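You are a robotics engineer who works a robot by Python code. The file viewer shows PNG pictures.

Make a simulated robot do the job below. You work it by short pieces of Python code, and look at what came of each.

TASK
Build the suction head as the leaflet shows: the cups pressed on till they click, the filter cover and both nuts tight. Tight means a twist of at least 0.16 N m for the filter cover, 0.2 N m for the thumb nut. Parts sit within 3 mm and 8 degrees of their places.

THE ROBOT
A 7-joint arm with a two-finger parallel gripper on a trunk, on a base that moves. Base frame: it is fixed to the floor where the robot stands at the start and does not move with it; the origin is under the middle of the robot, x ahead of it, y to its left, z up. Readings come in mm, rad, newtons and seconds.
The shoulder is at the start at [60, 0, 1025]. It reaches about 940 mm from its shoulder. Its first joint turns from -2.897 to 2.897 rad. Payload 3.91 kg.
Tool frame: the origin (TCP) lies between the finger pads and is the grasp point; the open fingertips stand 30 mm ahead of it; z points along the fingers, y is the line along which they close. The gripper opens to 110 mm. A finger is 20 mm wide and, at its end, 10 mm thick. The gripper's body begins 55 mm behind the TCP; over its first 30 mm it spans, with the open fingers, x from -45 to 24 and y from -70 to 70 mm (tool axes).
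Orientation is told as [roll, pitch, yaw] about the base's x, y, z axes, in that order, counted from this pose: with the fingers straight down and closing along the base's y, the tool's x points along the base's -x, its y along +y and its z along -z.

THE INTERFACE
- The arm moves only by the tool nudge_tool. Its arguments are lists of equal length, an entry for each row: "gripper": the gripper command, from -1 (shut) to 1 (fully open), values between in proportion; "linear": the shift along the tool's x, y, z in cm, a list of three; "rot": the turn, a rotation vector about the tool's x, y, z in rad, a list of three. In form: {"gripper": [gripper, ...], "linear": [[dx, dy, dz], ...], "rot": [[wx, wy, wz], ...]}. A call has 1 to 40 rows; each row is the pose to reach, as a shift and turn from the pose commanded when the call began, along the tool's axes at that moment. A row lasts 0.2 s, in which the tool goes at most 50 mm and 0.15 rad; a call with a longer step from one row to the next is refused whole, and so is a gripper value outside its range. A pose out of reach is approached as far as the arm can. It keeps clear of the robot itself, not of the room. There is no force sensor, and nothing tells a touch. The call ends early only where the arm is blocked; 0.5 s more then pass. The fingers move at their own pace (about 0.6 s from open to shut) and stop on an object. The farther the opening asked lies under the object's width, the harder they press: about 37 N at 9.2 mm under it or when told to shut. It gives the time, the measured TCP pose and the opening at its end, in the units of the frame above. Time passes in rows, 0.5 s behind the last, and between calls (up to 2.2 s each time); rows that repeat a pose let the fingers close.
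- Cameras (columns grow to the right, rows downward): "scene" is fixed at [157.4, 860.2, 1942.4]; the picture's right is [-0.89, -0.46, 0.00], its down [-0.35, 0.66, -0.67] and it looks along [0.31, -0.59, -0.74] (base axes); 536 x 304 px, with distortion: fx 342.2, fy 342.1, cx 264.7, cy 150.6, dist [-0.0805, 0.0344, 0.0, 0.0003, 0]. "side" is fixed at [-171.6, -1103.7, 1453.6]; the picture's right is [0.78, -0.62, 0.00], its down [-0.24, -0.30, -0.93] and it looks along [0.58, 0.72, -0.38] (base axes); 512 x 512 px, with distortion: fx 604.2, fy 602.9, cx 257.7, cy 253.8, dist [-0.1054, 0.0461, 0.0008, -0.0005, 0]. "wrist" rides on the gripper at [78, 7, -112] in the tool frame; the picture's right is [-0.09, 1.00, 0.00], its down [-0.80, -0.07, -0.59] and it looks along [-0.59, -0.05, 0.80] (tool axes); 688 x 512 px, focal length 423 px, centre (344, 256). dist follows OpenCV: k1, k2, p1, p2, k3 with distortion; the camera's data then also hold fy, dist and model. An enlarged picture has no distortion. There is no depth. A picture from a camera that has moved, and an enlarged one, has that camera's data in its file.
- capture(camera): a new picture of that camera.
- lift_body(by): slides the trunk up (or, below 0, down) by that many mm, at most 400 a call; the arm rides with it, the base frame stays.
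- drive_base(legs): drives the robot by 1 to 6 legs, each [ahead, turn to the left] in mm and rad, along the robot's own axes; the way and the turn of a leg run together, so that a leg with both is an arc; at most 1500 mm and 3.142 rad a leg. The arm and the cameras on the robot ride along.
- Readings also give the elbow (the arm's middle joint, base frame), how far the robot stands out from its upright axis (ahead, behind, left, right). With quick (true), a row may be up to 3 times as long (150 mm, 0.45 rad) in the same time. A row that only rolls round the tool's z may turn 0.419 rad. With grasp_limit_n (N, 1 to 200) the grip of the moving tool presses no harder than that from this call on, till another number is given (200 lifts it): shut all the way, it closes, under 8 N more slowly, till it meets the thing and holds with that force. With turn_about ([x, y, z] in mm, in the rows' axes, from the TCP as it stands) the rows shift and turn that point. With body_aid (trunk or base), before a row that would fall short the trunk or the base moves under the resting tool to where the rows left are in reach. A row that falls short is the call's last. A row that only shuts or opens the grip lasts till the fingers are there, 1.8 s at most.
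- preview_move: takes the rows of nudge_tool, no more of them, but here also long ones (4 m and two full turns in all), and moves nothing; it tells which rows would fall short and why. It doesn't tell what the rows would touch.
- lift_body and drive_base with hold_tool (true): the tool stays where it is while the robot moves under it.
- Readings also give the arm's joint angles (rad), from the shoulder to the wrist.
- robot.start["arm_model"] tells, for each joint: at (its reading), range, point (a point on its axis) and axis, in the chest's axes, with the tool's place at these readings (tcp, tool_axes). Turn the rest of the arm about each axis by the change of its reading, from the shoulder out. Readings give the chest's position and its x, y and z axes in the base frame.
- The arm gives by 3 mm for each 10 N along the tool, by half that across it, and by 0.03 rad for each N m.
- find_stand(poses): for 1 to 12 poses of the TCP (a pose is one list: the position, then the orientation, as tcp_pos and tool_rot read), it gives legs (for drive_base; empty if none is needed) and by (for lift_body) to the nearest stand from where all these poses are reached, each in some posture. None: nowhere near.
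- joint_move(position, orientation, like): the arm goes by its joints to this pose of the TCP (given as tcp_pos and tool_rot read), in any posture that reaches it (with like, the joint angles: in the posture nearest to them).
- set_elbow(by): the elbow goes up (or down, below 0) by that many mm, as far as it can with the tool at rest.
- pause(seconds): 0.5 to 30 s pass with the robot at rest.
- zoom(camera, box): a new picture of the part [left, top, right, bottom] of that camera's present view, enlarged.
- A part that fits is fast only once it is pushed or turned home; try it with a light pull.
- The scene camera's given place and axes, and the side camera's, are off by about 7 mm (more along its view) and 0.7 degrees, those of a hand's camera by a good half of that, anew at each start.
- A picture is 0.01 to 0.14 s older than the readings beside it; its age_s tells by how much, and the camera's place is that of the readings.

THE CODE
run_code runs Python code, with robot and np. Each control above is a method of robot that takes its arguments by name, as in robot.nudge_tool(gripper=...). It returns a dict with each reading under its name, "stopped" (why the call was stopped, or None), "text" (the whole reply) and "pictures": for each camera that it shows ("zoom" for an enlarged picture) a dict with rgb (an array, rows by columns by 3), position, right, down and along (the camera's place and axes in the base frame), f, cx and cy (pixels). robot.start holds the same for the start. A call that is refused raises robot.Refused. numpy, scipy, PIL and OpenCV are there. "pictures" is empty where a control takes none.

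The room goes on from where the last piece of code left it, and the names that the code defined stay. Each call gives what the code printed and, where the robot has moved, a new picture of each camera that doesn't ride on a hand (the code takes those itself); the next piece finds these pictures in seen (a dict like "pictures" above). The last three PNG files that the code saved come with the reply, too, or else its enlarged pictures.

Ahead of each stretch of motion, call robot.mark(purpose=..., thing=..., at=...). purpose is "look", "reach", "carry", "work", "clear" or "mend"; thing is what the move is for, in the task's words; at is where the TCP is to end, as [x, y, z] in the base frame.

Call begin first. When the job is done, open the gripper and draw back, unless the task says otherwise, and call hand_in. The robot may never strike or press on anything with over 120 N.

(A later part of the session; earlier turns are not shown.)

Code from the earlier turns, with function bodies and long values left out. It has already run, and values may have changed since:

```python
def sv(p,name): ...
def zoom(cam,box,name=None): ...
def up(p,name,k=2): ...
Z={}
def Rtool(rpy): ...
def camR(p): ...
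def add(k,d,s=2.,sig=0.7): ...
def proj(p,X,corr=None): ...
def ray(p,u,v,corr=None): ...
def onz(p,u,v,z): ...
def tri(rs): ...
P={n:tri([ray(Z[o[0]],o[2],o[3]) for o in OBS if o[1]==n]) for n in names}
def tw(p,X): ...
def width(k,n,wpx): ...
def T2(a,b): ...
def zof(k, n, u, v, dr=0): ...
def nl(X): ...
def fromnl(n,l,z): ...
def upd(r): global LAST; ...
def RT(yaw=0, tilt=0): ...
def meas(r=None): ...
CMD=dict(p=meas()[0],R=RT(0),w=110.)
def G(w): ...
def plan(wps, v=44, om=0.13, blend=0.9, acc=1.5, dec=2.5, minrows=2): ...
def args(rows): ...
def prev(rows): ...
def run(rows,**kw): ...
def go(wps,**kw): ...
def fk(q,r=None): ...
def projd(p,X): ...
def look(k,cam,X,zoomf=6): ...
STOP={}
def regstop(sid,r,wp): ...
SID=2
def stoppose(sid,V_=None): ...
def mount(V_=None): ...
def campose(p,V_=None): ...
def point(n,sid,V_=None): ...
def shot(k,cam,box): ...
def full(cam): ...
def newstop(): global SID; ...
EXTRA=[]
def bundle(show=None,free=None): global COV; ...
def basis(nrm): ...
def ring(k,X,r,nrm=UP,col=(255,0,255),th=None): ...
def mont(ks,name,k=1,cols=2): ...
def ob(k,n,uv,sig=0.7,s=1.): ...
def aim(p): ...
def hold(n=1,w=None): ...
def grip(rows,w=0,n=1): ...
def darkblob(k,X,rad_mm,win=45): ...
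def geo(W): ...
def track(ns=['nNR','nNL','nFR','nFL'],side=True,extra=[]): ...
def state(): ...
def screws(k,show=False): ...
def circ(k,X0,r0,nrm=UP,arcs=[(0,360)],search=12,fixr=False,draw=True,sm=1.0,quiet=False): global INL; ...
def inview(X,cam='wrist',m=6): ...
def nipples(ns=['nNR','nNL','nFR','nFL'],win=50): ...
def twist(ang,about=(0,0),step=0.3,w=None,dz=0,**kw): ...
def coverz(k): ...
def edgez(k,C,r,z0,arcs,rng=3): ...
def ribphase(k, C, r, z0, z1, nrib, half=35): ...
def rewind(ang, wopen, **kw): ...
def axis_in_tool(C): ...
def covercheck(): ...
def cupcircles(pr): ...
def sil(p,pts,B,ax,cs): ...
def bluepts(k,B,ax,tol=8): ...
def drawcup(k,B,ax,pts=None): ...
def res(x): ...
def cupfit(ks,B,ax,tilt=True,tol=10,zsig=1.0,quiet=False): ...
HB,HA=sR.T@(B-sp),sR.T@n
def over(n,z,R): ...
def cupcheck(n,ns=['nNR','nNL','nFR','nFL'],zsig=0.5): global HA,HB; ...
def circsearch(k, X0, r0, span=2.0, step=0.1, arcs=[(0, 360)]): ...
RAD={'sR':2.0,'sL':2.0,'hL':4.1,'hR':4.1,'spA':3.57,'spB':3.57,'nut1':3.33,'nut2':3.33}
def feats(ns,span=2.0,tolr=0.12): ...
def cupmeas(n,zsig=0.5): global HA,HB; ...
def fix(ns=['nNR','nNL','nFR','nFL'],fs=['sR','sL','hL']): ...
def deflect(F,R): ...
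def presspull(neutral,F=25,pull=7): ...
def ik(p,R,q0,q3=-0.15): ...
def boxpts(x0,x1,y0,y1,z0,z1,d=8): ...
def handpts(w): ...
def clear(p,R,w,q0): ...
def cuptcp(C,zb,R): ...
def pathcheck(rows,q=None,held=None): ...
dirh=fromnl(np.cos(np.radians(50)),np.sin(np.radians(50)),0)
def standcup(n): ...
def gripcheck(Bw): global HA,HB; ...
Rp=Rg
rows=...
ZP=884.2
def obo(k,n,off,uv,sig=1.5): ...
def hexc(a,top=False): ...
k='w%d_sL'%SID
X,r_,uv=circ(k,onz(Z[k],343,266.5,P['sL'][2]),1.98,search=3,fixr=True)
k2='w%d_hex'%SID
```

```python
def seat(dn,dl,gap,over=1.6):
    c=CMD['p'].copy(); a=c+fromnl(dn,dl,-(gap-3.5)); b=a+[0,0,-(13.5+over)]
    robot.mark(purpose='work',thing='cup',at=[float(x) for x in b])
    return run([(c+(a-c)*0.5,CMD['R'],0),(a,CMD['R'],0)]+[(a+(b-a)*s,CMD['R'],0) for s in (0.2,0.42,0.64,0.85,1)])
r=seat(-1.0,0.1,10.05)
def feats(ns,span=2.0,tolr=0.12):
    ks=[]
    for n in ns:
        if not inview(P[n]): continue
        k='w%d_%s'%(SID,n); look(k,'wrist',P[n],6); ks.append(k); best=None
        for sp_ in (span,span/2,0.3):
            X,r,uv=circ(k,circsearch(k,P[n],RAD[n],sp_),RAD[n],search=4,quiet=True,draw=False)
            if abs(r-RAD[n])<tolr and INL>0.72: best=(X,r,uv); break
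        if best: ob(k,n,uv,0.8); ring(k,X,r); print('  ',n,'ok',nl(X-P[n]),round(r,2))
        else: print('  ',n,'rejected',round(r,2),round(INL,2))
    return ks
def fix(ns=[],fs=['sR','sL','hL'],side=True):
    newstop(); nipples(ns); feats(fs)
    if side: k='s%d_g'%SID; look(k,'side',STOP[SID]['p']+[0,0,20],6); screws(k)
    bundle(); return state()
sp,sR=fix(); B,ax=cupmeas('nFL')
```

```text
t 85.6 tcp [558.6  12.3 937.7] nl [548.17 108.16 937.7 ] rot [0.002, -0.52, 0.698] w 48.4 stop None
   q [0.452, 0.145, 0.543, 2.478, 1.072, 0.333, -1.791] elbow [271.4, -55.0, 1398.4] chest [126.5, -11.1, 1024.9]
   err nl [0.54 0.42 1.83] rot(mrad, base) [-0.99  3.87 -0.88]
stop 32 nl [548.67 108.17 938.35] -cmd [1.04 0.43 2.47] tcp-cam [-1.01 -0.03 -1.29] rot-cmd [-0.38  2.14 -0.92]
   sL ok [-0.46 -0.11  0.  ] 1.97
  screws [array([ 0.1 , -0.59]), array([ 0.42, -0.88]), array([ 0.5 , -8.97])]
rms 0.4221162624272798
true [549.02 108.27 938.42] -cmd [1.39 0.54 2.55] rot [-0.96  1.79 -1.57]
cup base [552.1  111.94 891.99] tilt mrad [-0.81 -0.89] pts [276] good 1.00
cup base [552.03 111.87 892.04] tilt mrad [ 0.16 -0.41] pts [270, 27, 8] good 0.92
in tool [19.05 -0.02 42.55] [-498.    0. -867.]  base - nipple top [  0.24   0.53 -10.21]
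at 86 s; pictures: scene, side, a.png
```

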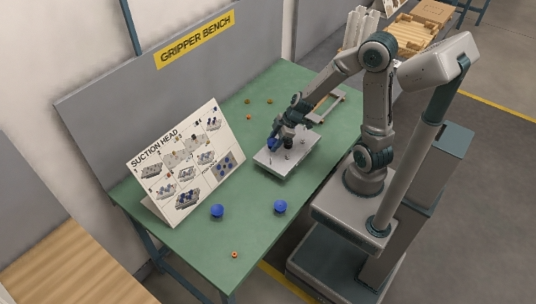

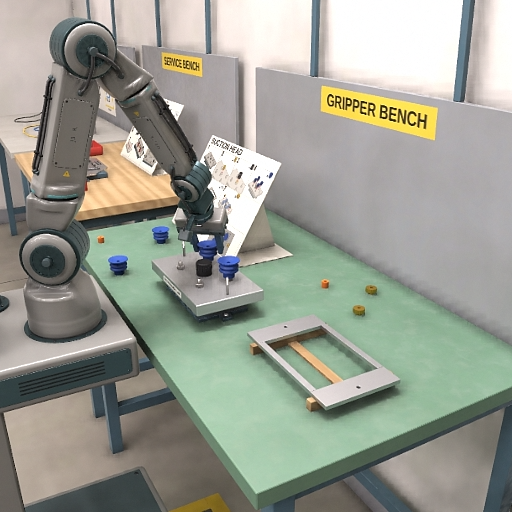

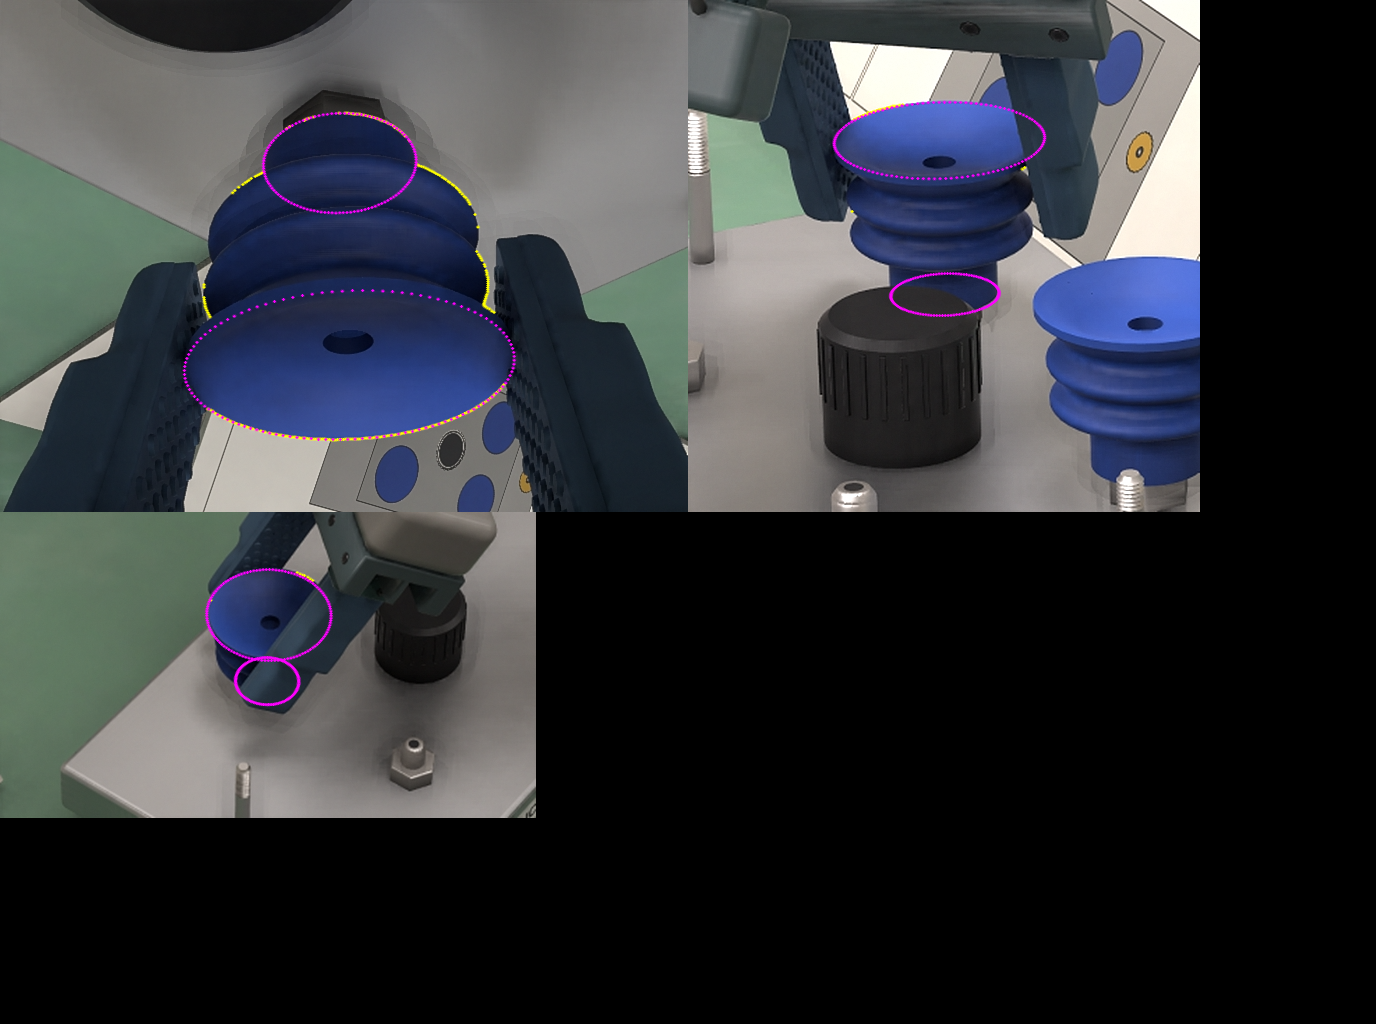

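```python
neutral=CMD['p']+[0,0,2.1]
r=run(presspull(neutral,25,8))
sp,sR=fix(); B,ax=cupmeas('nFL')
```

```text
t 87.2 tcp [558.6  12.3 937.7] nl [548.17 108.16 937.7 ] rot [0.002, -0.521, 0.697] w 48.4 stop None
   q [0.452, 0.141, 0.543, 2.48, 1.075, 0.337, -1.794] elbow [266.7, -55.9, 1396.8] chest [126.8, -11.0, 1025.2]
   err nl [ 0.87  0.82 -2.37] rot(mrad, base) [-0.34  3.1  -1.88]
stop 33 nl [548.66 108.16 938.35] -cmd [ 1.37  0.82 -1.72] tcp-cam [-0.98 -0.01 -1.3 ] rot-cmd [ 0.51  1.73 -1.78]
   sL ok [-0.47 -0.2   0.  ] 1.97
  screws [array([ 0.31, -0.22]), array([ 0.32, -0.14]), array([-0.03, -7.92])]
rms 0.41998629699027473
true [549.01 108.29 938.35] -cmd [ 1.72  0.95 -1.72] rot [ 0.59  1.45 -2.48]
cup base [552.06 111.93 891.94] tilt mrad [0.8 0.5] pts [292] good 1.00
cup base [552.02 111.89 891.98] tilt mrad [1.38 0.78] pts [288, 26, 5] good 0.93
in tool [19.11 -0.05 42.51] [-501.    1. -866.]  base - nipple top [  0.24   0.54 -10.24]
at 87 s; pictures: scene, side, a.png
```

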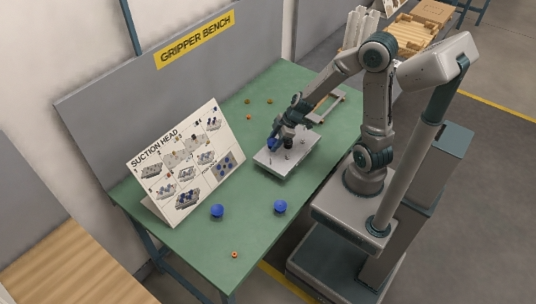

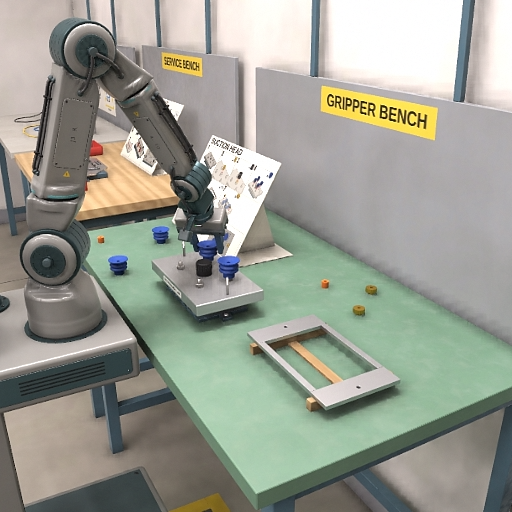

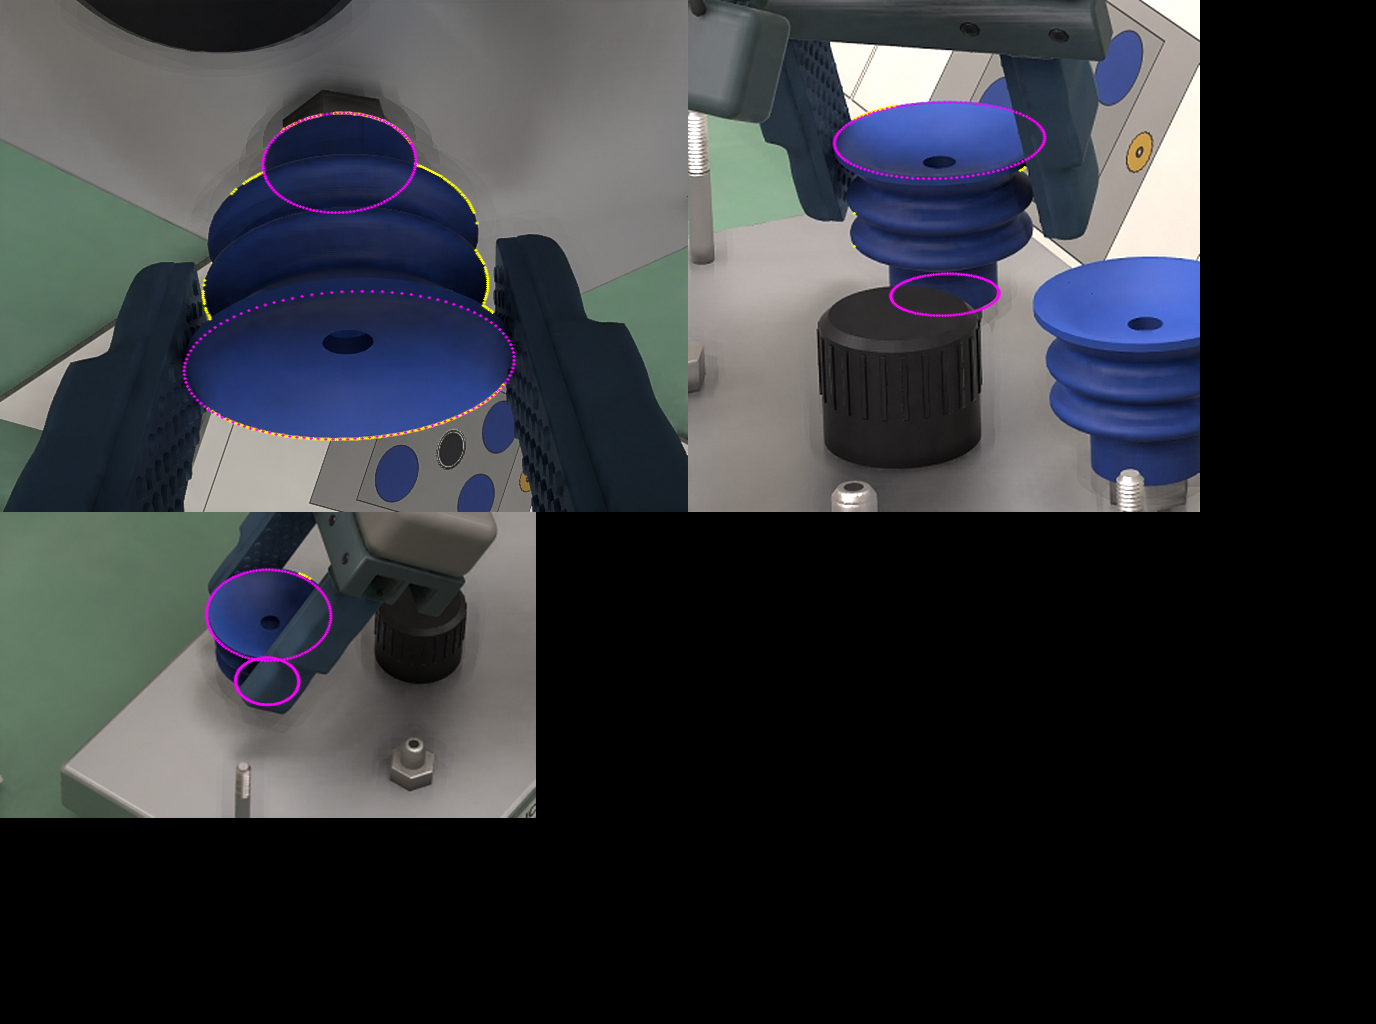

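```python
Rg=RT(0.6); tg=cuptcp(P['cupL1'],820,Rg); c=CMD['p'].copy()
robot.mark(purpose='clear',thing='cup',at=[float(c[0]),float(c[1]),988])
r=run([(c,CMD['R'],62)])
rows=plan([(c+[0,0,48]-dirh*8,None,62,30),(fromnl(545,200,995),RT(0.75,0.28),64),(fromnl(550,410,955),Rg,68),(tg+[0,0,42],Rg,68,28)])
pathcheck(rows); prev(rows+[(tg,Rg,62)])
robot.mark(purpose='reach',thing='cup',at=[float(x) for x in tg])
r=run(rows); newstop()
Bw=standcup('cupL1')
```

```text
t 87.7 tcp [558.1  10.5 940.9] nl [547.98 106.3  940.9 ] rot [0.002, -0.521, 0.697] w 62.7 stop None
   q [0.456, 0.134, 0.538, 2.48, 1.066, 0.346, -1.787] elbow [262.6, -55.0, 1395.9] chest [126.3, -11.4, 1025.6]
   err nl [ 0.69 -1.04  0.83] rot(mrad, base) [-0.34  3.1  -1.88]
{'hand_leaf': 72.7, 'wrist_leaf': 116.09, 'arm_leaf': 164.61, 'board': 361.42, 'q4': 1.52, 'q6': 0.43, 'err': 0.0}
14 rows; every row is in reach
t 90.8 tcp [625.  350.5 910.7] nl [555.43 452.74 910.7 ] rot [0.001, 0.001, 0.428] w 67.7 stop None
   q [-0.559, 0.742, 0.485, 1.518, -0.386, 0.979, 0.548] elbow [438.5, 101.6, 1280.7] chest [127.0, -10.3, 1024.9]
   err nl [ 2.76  0.06 -0.3 ] rot(mrad, base) [0.5  1.32 0.79]
stop 34 nl [555.38 451.75 911.06] -cmd [ 2.7  -0.93  0.06] tcp-cam [ 0.11  1.98 -0.73] rot-cmd [0.5  1.45 0.64]
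cup base [552.78 452.2  819.72] tilt mrad [0. 0.] pts [386] good 0.97
at 91 s; pictures: scene, side, a.png
```

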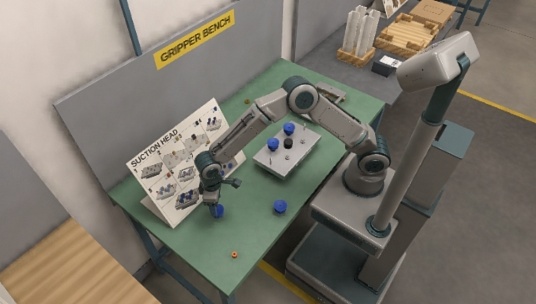

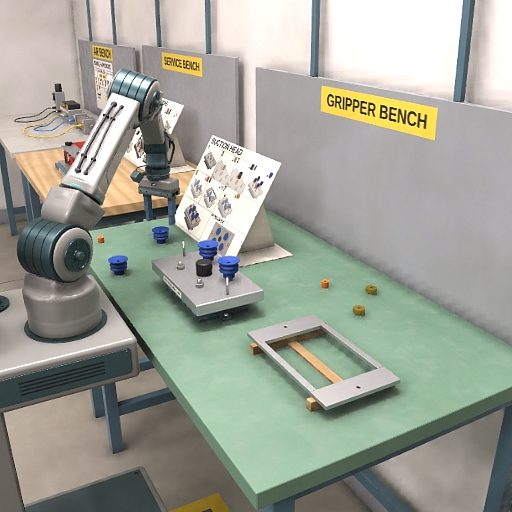

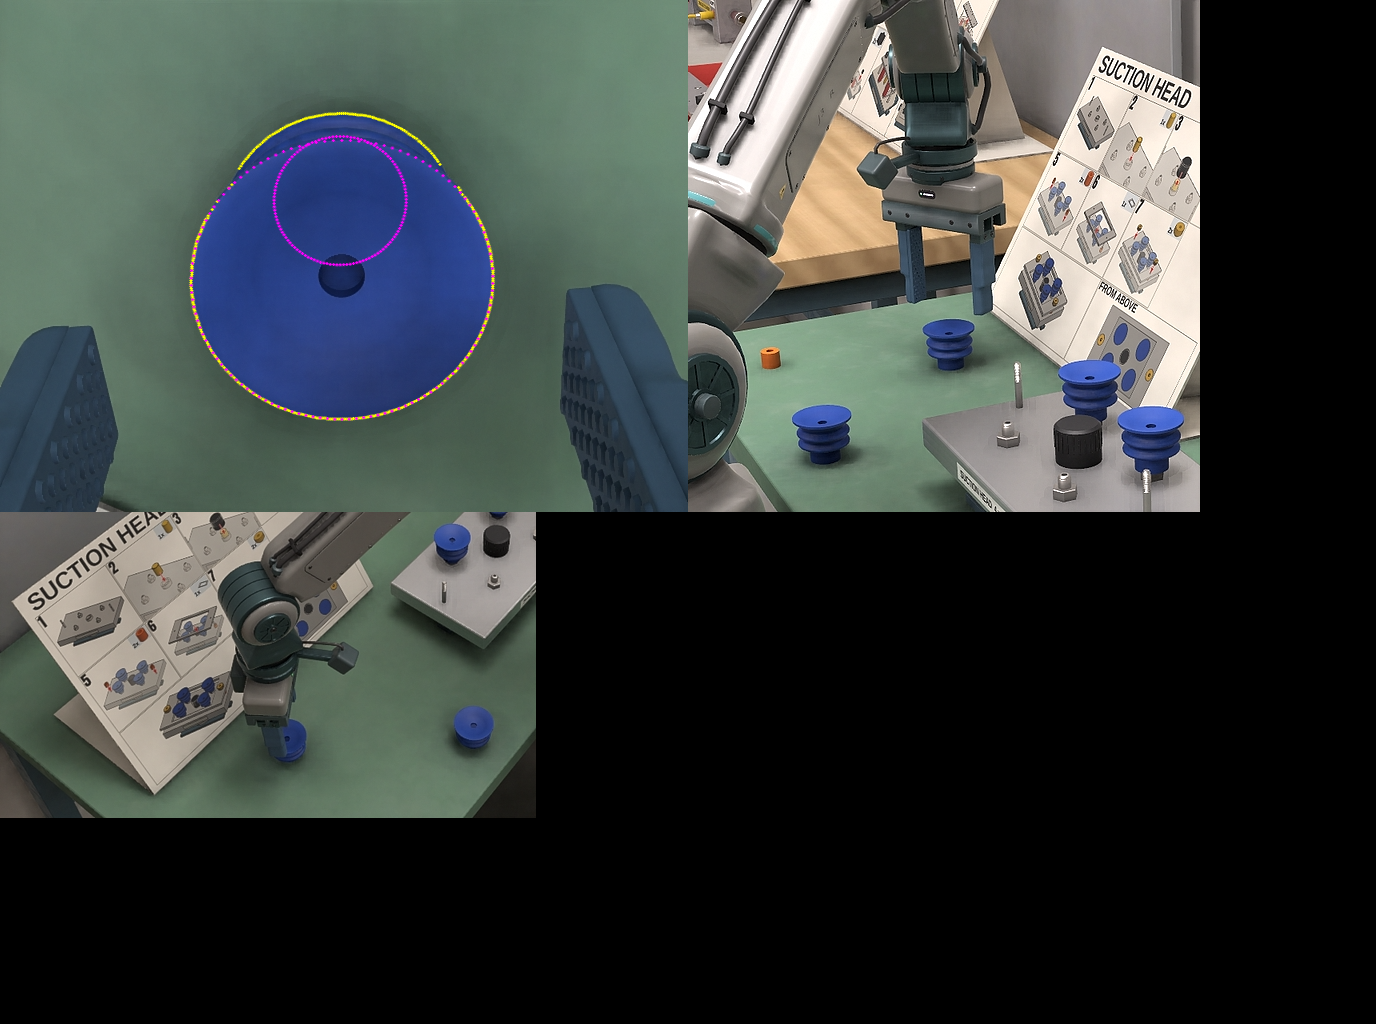

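```python
t=cuptcp(Bw,Bw[2],Rg)-fromnl(1.5,-0.6,0.1)
r=run(grip(plan([(t+[0,0,18],None,64),(t,None,60)],v=20,blend=0.4))); newstop(); gripcheck(Bw)
assert 46<r['gripper_width']<50 and abs(HB[0])<3 and abs(HA[0])<0.03
Rp=RT(0.2); t=over('nNR',911,Rp); p0=CMD['p']
rows=plan([(p0+[0,0,45],None,None,30),(fromnl(495,310,985),RT(0.5),None),(fromnl(470,45,988),Rp,None),(t,Rp,None,22)])
robot.mark(purpose='carry',thing='cup',at=[float(x) for x in over('nNR',892,Rp)])
r=run(rows)
sp,sR=fix(['nNL','nNR']); B,ax=cupmeas('nNR'); up(full('wrist'),'b.png',1.5)
```

```text
t 93.0 tcp [622.  350.9 868.1] nl [552.41 452.61 868.1 ] rot [0.001, 0.003, 0.428] w 46.9 stop None
   q [-0.579, 0.798, 0.456, 1.548, -0.412, 0.895, 0.572] elbow [450.7, 109.8, 1265.0] chest [127.0, -10.3, 1024.9]
   err nl [ 1.13 -0.19 -0.52] rot(mrad, base) [-0.33  3.14  0.79]
stop 35 nl [552.38 452.01 868.78] -cmd [ 1.1  -0.79  0.15] tcp-cam [ 0.05  1.2  -1.35] rot-cmd [-0.57  1.78  0.54]
cup base [553.17 452.57 819.93] tilt mrad [-1.59 -1.82] pts [286] good 1.00
true [552.38 452.01 868.78] -cmd [ 1.1  -0.79  0.15] rot [-0.57  1.78  0.54]
in tool [-1.05 -0.02 48.84] [    4.    -0. -1000.]
t 96.7 tcp [471.6 -83.4 960.2] nl [478.92  -1.08 960.2 ] rot [0.0, 0.0, 0.03] w 46.9 stop None
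   q [0.185, -0.009, 0.145, 2.436, 0.002, 0.712, -0.246] elbow [218.4, -28.7, 1406.6] chest [126.9, -10.4, 1024.9]
   err nl [ 0.27 -0.27  0.36] rot(mrad, base) [0.   0.   2.79]
stop 36 nl [478.72  -1.66 960.09] -cmd [ 0.07 -0.85  0.25] tcp-cam [0.39 1.18 0.21] rot-cmd [-1.45 -1.37  1.8 ]
   nNL ok [-0.99 -0.8   0.  ]
   nNR rejected 2.24 0.45
   sR ok [-1.12 -0.37  0.  ] 1.97
   hL ok [-1.39 -0.59  0.  ] 3.85
  screws [array([ 1.17, -0.14]), array([1.2 , 0.11]), array([ 1.1 , -0.23])]
rms 0.43494297091337425
true [479.46  -1.29 960.28] -cmd [ 0.81 -0.48  0.44] rot [ 0.04 -3.54  2.71]
cup base [480.57  -1.14 911.42] tilt mrad [-3.98  0.94] pts [222] good 0.99
cup base [480.49  -1.18 911.75] tilt mrad [-7.07  1.16] pts [204, 90, 36] good 0.95
in tool [-0.87 -0.06 48.53] [    3.     2. -1000.]  base - nipple top [ 0.85 -0.55  9.53]
at 97 s; pictures: scene, side, a.png, b.png
```

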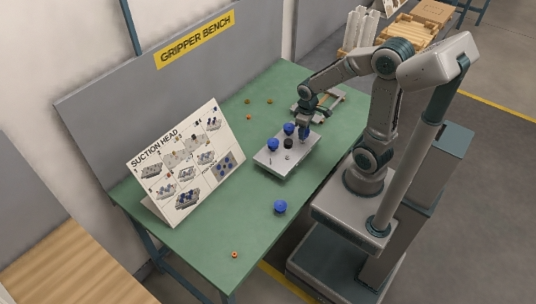

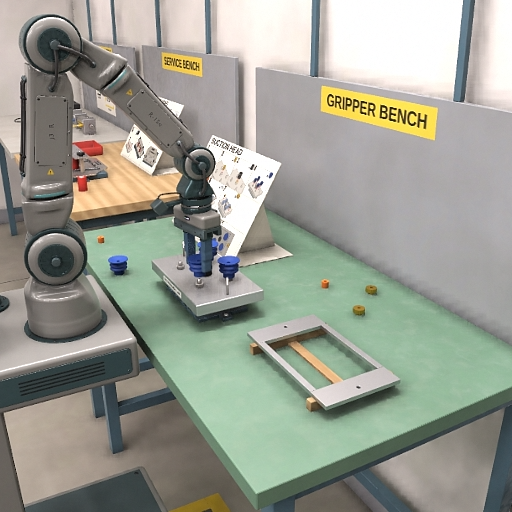

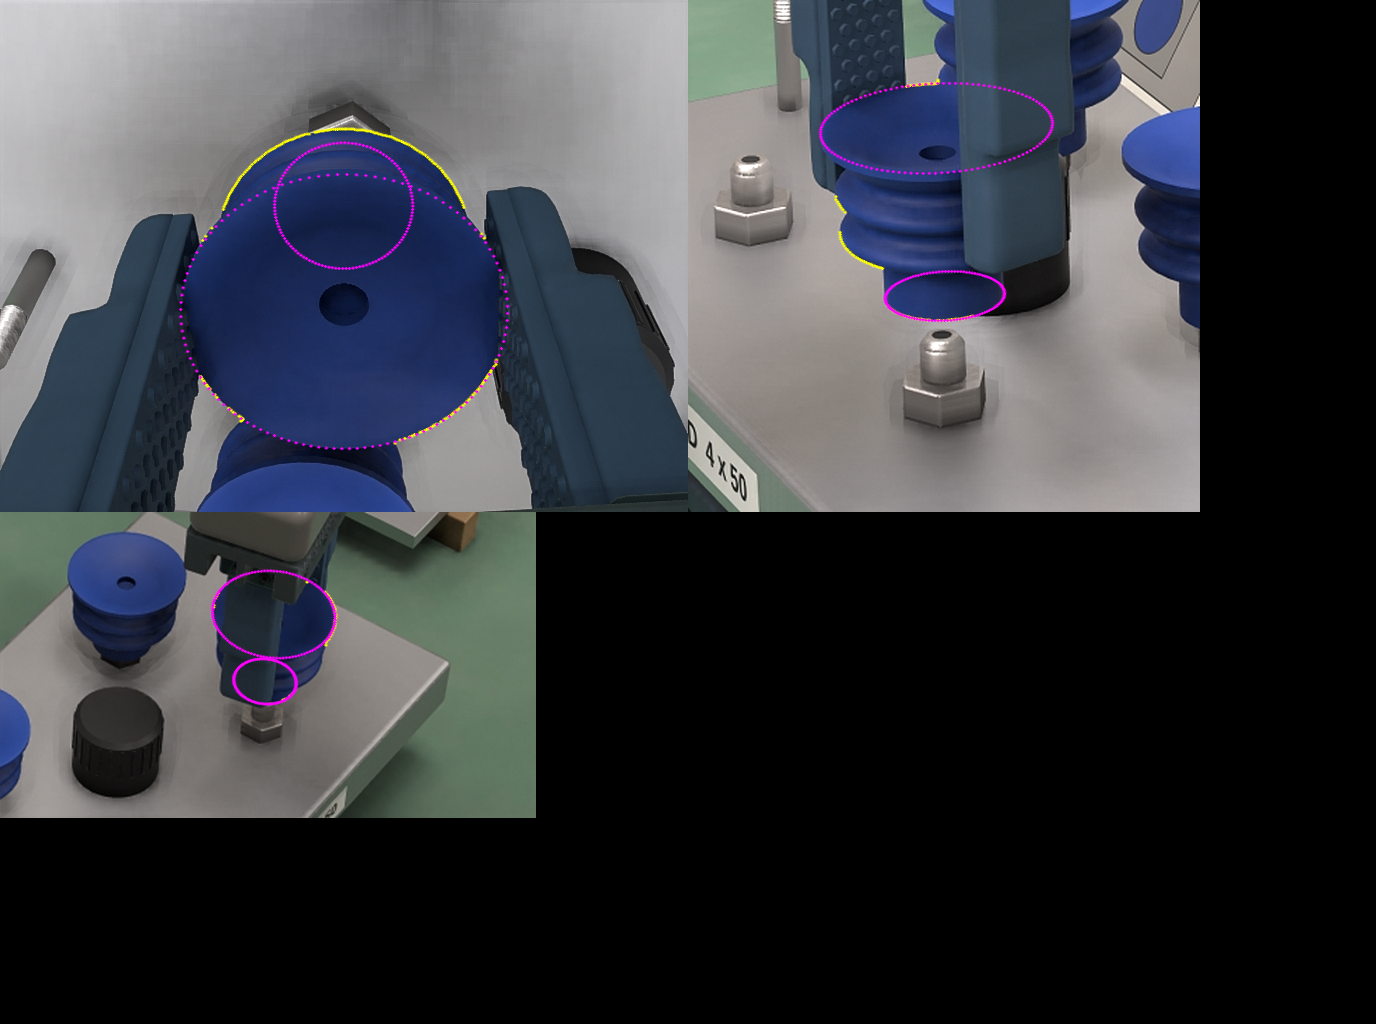

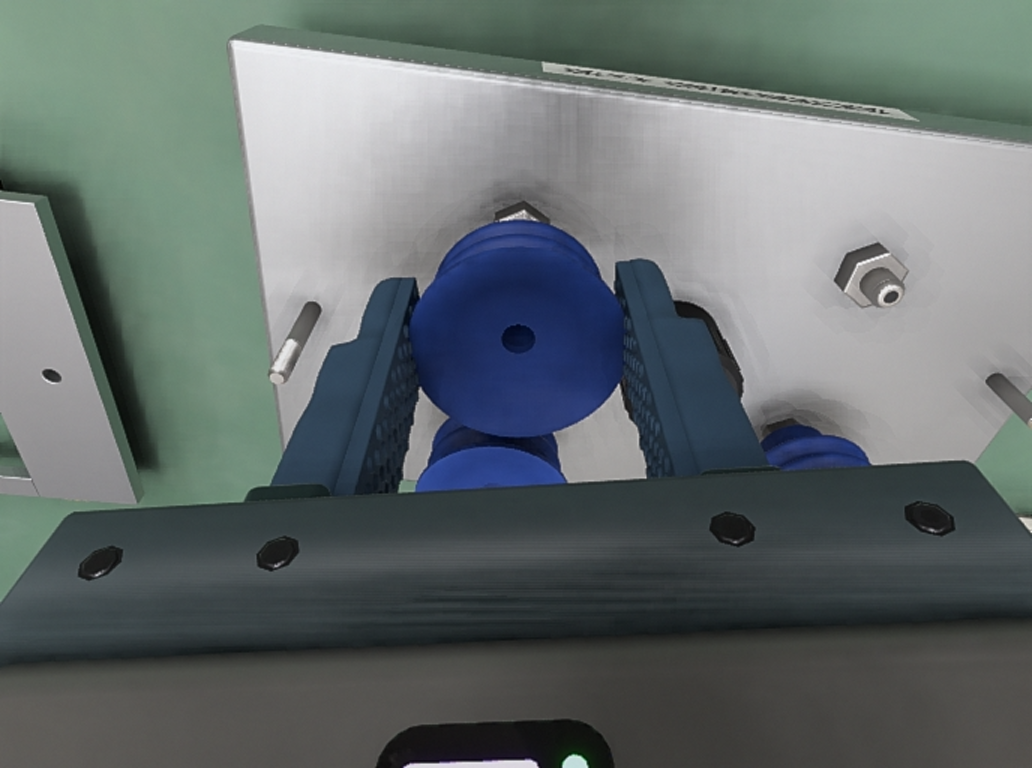

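```python
r=seat(-0.8,0.55,9.53)
sp,sR=fix(['nNL']); B,ax=cupmeas('nNR')
d=nl(B-P['nNR'])
if abs(d[2]+10)<0.7 and np.hypot(*d[:2])<0.8:
    neutral=CMD['p']+[0,0,(sp-CMD['p'])[2]-0.3]
    r=run(presspull(neutral,25,8)); sp,sR=fix(['nNL']); B,ax=cupmeas('nNR')
```

```text
t 98.4 tcp [472.  -82.7 940.2] nl [479.19  -0.32 940.2 ] rot [-0.001, -0.004, 0.032] w 46.9 stop None
   q [0.182, 0.037, 0.145, 2.463, -0.009, 0.641, -0.236] elbow [237.6, -33.1, 1404.0] chest [126.8, -10.4, 1025.0]
   err nl [ 1.34 -0.06  1.49] rot(mrad, base) [-0.88 -4.03  4.79]
stop 37 nl [478.66  -0.93 941.03] -cmd [ 0.81 -0.67  2.32] tcp-cam [ 1.07  1.23 -1.67] rot-cmd [-0.71 -5.12  4.99]
   nNL ok [-0.25 -0.17  0.  ]
   sR ok [ 0.21 -0.25  0.  ] 1.98
   hL ok [ 0.71 -0.67  0.  ] 3.86
  screws [array([0.38, 0.65]), array([0.56, 0.64]), array([0.75, 0.34])]
rms 0.42874768023230087
true [478.81  -0.82 940.84] -cmd [ 0.96 -0.56  2.13] rot [ 0.65 -4.43  3.93]
cup base [479.84  -0.62 892.01] tilt mrad [-2.37  0.31] pts [278] good 1.00
cup base [479.75  -0.44 892.18] tilt mrad [-2.3  -7.76] pts [260, 55, 41] good 0.95
in tool [-0.77  0.2  48.66] [   -1.    -7. -1000.]  base - nipple top [  0.11   0.19 -10.04]
t 100.0 tcp [472.  -82.7 940.2] nl [479.19  -0.32 940.2 ] rot [-0.001, -0.004, 0.033] w 46.9 stop None
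   q [0.182, 0.033, 0.145, 2.464, -0.005, 0.639, -0.241] elbow [236.8, -34.6, 1403.8] chest [127.5, -10.4, 1024.6]
   err nl [ 1.34 -0.06 -2.74] rot(mrad, base) [-0.88 -4.03  5.79]
stop 38 nl [478.69  -0.94 941.04] -cmd [ 0.84 -0.68 -1.9 ] tcp-cam [ 0.99  1.25 -1.68] rot-cmd [-0.42 -5.81  6.37]
   nNL ok [-0.24 -0.16  0.  ]
   sR ok [ 0.15 -0.23  0.  ] 1.98
   hL ok [ 0.37 -0.61  0.  ] 3.86
  screws [array([-0.31,  0.83]), array([-0.08,  0.8 ]), array([0.15, 0.58])]
rms 0.4275089389064661
true [478.82  -0.82 940.84] -cmd [ 0.97 -0.56 -2.1 ] rot [ 0.93 -6.39  5.61]
cup base [479.82  -0.62 892.02] tilt mrad [-1.22  0.86] pts [278] good 1.00
cup base [479.61  -0.46 892.24] tilt mrad [ 2.69 -6.52] pts [254, 57, 35] good 0.99
in tool [-0.54  0.21 48.6 ] [   -8.    -7. -1000.]  base - nipple top [-0.02  0.18 -9.99]
at 100 s; pictures: scene, side, a.png
```

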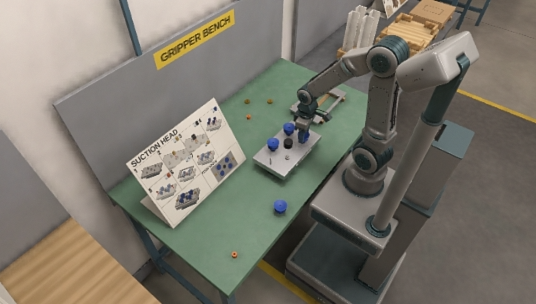

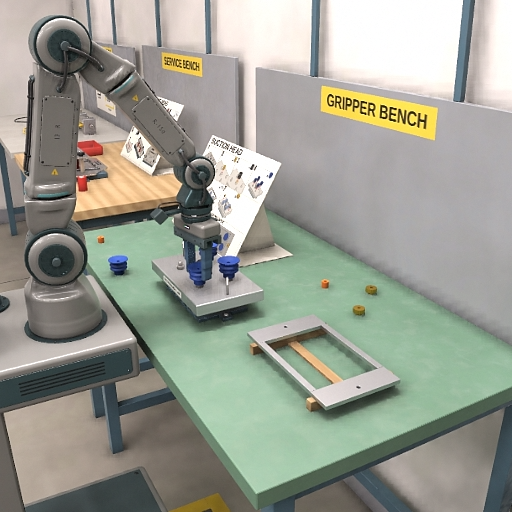

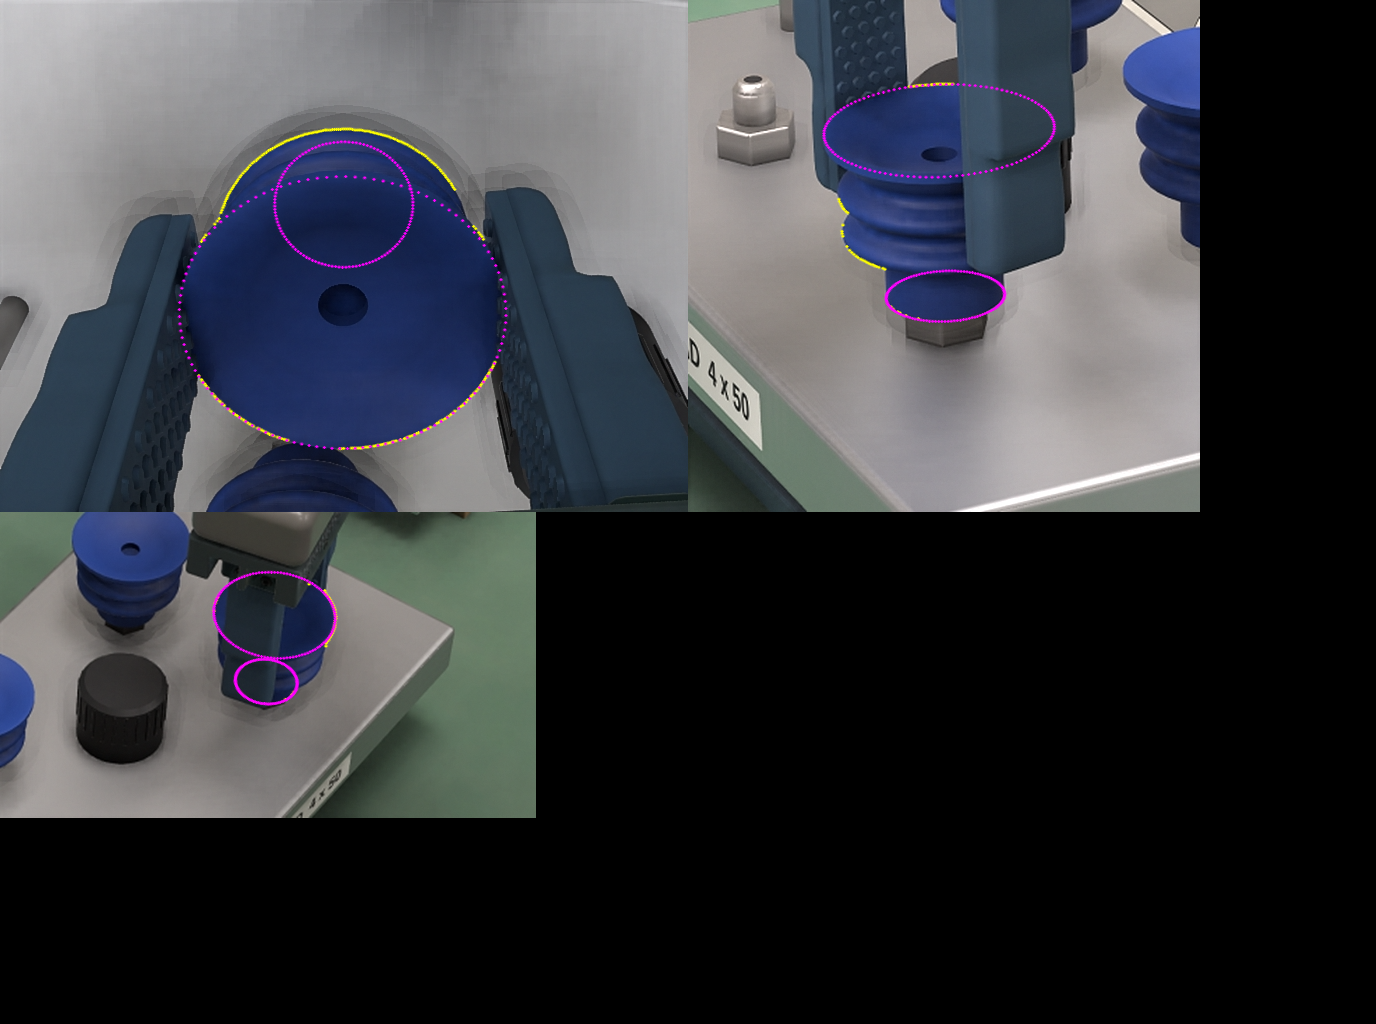

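```python
Rg=RT(0.35); tg=cuptcp(P['cupL2'],820,Rg); c=CMD['p'].copy()
robot.mark(purpose='clear',thing='cup',at=[float(c[0]),float(c[1]),985])
r=run([(c,CMD['R'],62)])
rows=plan([(c+[0,0,42],None,62,30),(fromnl(435,140,985),RT(0.28),64),(fromnl(385,278,950),Rg,68),(tg+[0,0,42],Rg,68,28)])
prev(rows+[(tg,Rg,62)])
robot.mark(purpose='reach',thing='cup',at=[float(x) for x in tg])
r=run(rows); newstop()
Bw=standcup('cupL2')
```

```text
t 100.7 tcp [470.3 -83.1 943.2] nl [477.58  -1.   943.2 ] rot [-0.001, -0.005, 0.024] w 62.4 stop None
   q [0.182, 0.028, 0.143, 2.464, -0.005, 0.646, -0.234] elbow [234.2, -32.2, 1405.0] chest [127.1, -10.5, 1025.0]
   err nl [-0.27 -0.74  0.26] rot(mrad, base) [-0.87 -5.02 -3.21]
13 rows; every row is in reach
t 103.4 tcp [426.3 225.4 910.7] nl [381.2  295.34 910.7 ] rot [-0.002, 0.001, 0.179] w 67.9 stop None
   q [-0.363, 0.279, 0.675, 2.337, -0.307, 0.607, 0.92] elbow [313.0, 30.2, 1381.3] chest [127.1, -10.3, 1025.2]
   err nl [ 1.23 -0.23 -0.3 ] rot(mrad, base) [-2.15  0.63  1.79]
stop 39 nl [381.58 295.42 910.77] -cmd [ 1.62 -0.15 -0.23] tcp-cam [-0.77 -0.16 -0.14] rot-cmd [-2.36 -0.44  1.65]
cup base [379.78 295.66 820.49] tilt mrad [0. 0.] pts [309] good 0.97
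at 103 s; pictures: scene, side, a.png
```

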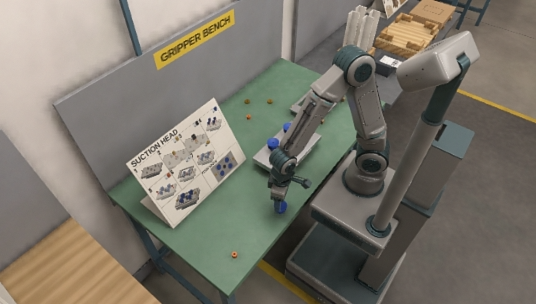

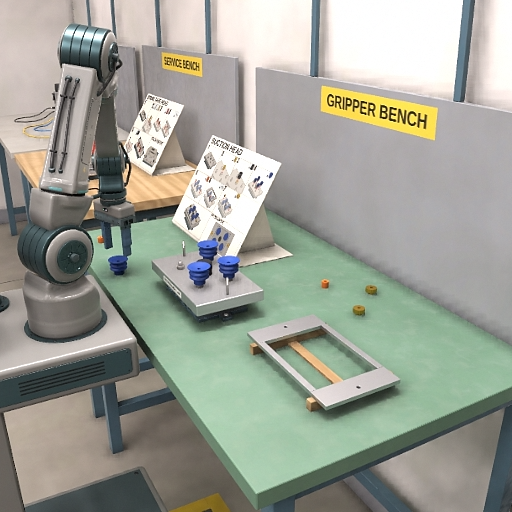

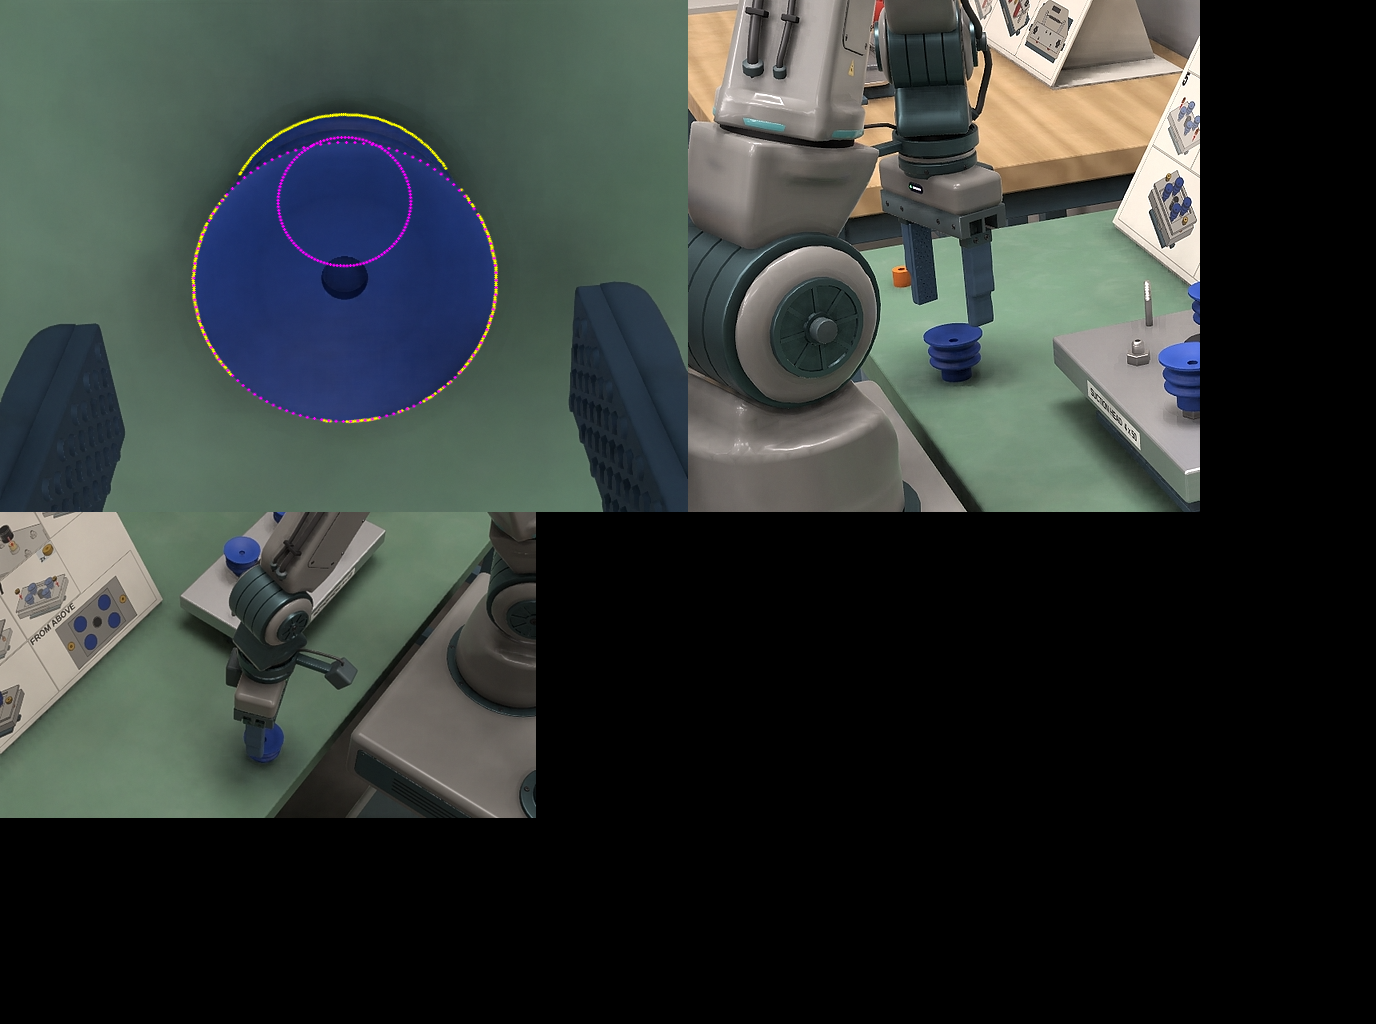

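```python
t=cuptcp(Bw,Bw[2],Rg)-fromnl(1.2,-0.4,0.0)
r=run(grip(plan([(t+[0,0,18],None,64),(t,None,60)],v=20,blend=0.4))); newstop(); gripcheck(Bw)
assert 46<r['gripper_width']<50 and abs(HB[0])<3 and abs(HA[0])<0.03
Rp=RT(-0.1); t=over('nNL',911,Rp)-fromnl(0.8,-0.5,0.4); p0=CMD['p']
rows=plan([(p0+[0,0,60],None,None,32),(fromnl(405,235,982),RT(0.2),None),(fromnl(465,128,984),Rp,None),(t,Rp,None,22)])
robot.mark(purpose='carry',thing='cup',at=[float(x) for x in over('nNL',892,Rp)])
r=run(rows)
sp,sR=fix([]); B,ax=cupmeas('nNL'); up(full('wrist'),'b.png',1.5)
```

```text
t 105.6 tcp [425.2 225.6 870.3] nl [380.08 295.34 870.3 ] rot [-0.002, 0.001, 0.179] w 48.0 stop None
   q [-0.464, 0.38, 0.574, 2.363, -0.438, 0.496, 1.044] elbow [340.9, 46.0, 1369.6] chest [127.0, -10.4, 1025.2]
   err nl [ 1.5  -0.71  0.81] rot(mrad, base) [-2.15  0.63  1.79]
stop 40 nl [380.13 295.24 870.4 ] -cmd [ 1.55 -0.81  0.92] tcp-cam [-0.11  0.2  -0.21] rot-cmd [-1.65 -0.72  1.72]
cup base [379.92 295.1  820.78] tilt mrad [-15.88  -2.97] pts [225] good 1.00
true [380.13 295.24 870.4 ] -cmd [ 1.55 -0.81  0.92] rot [-1.65 -0.72  1.72]
in tool [ 0.25  0.03 49.62] [   16.     1. -1000.]
t 108.2 tcp [489.9  26.  959. ] nl [478.13 109.84 959.  ] rot [0.002, -0.004, -0.276] w 48.0 stop None
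   q [0.082, 0.033, 0.421, 2.396, -0.021, 0.712, 0.454] elbow [239.8, -18.0, 1405.5] chest [127.0, -10.4, 1025.2]
   err nl [-1.03 -2.01 -1.22] rot(mrad, base) [ 0.84 -4.39 -3.21]
stop 41 nl [478.21 109.85 959.29] -cmd [-0.96 -2.01 -0.94] tcp-cam [-0.14 -0.01 -0.57] rot-cmd [ 0.46 -4.45 -3.46]
   sL ok [-0.62 -0.53  0.  ] 1.98
rms 0.4261775726722445
true [478.5  110.22 959.65] -cmd [-0.67 -1.64 -0.58] rot [ 0.57 -4.52 -3.48]
cup base [478.2  110.37 909.96] tilt mrad [-4.12 -2.47] pts [167] good 0.98
cup base [478.13 110.38 910.14] tilt mrad [-3.6  -2.44] pts [156, 35, 18] good 0.94
in tool [ 0.61  0.07 49.51] [   -1.    -2. -1000.]  base - nipple top [-1.58 -1.02  7.91]
at 108 s; pictures: scene, side, a.png, b.png
```

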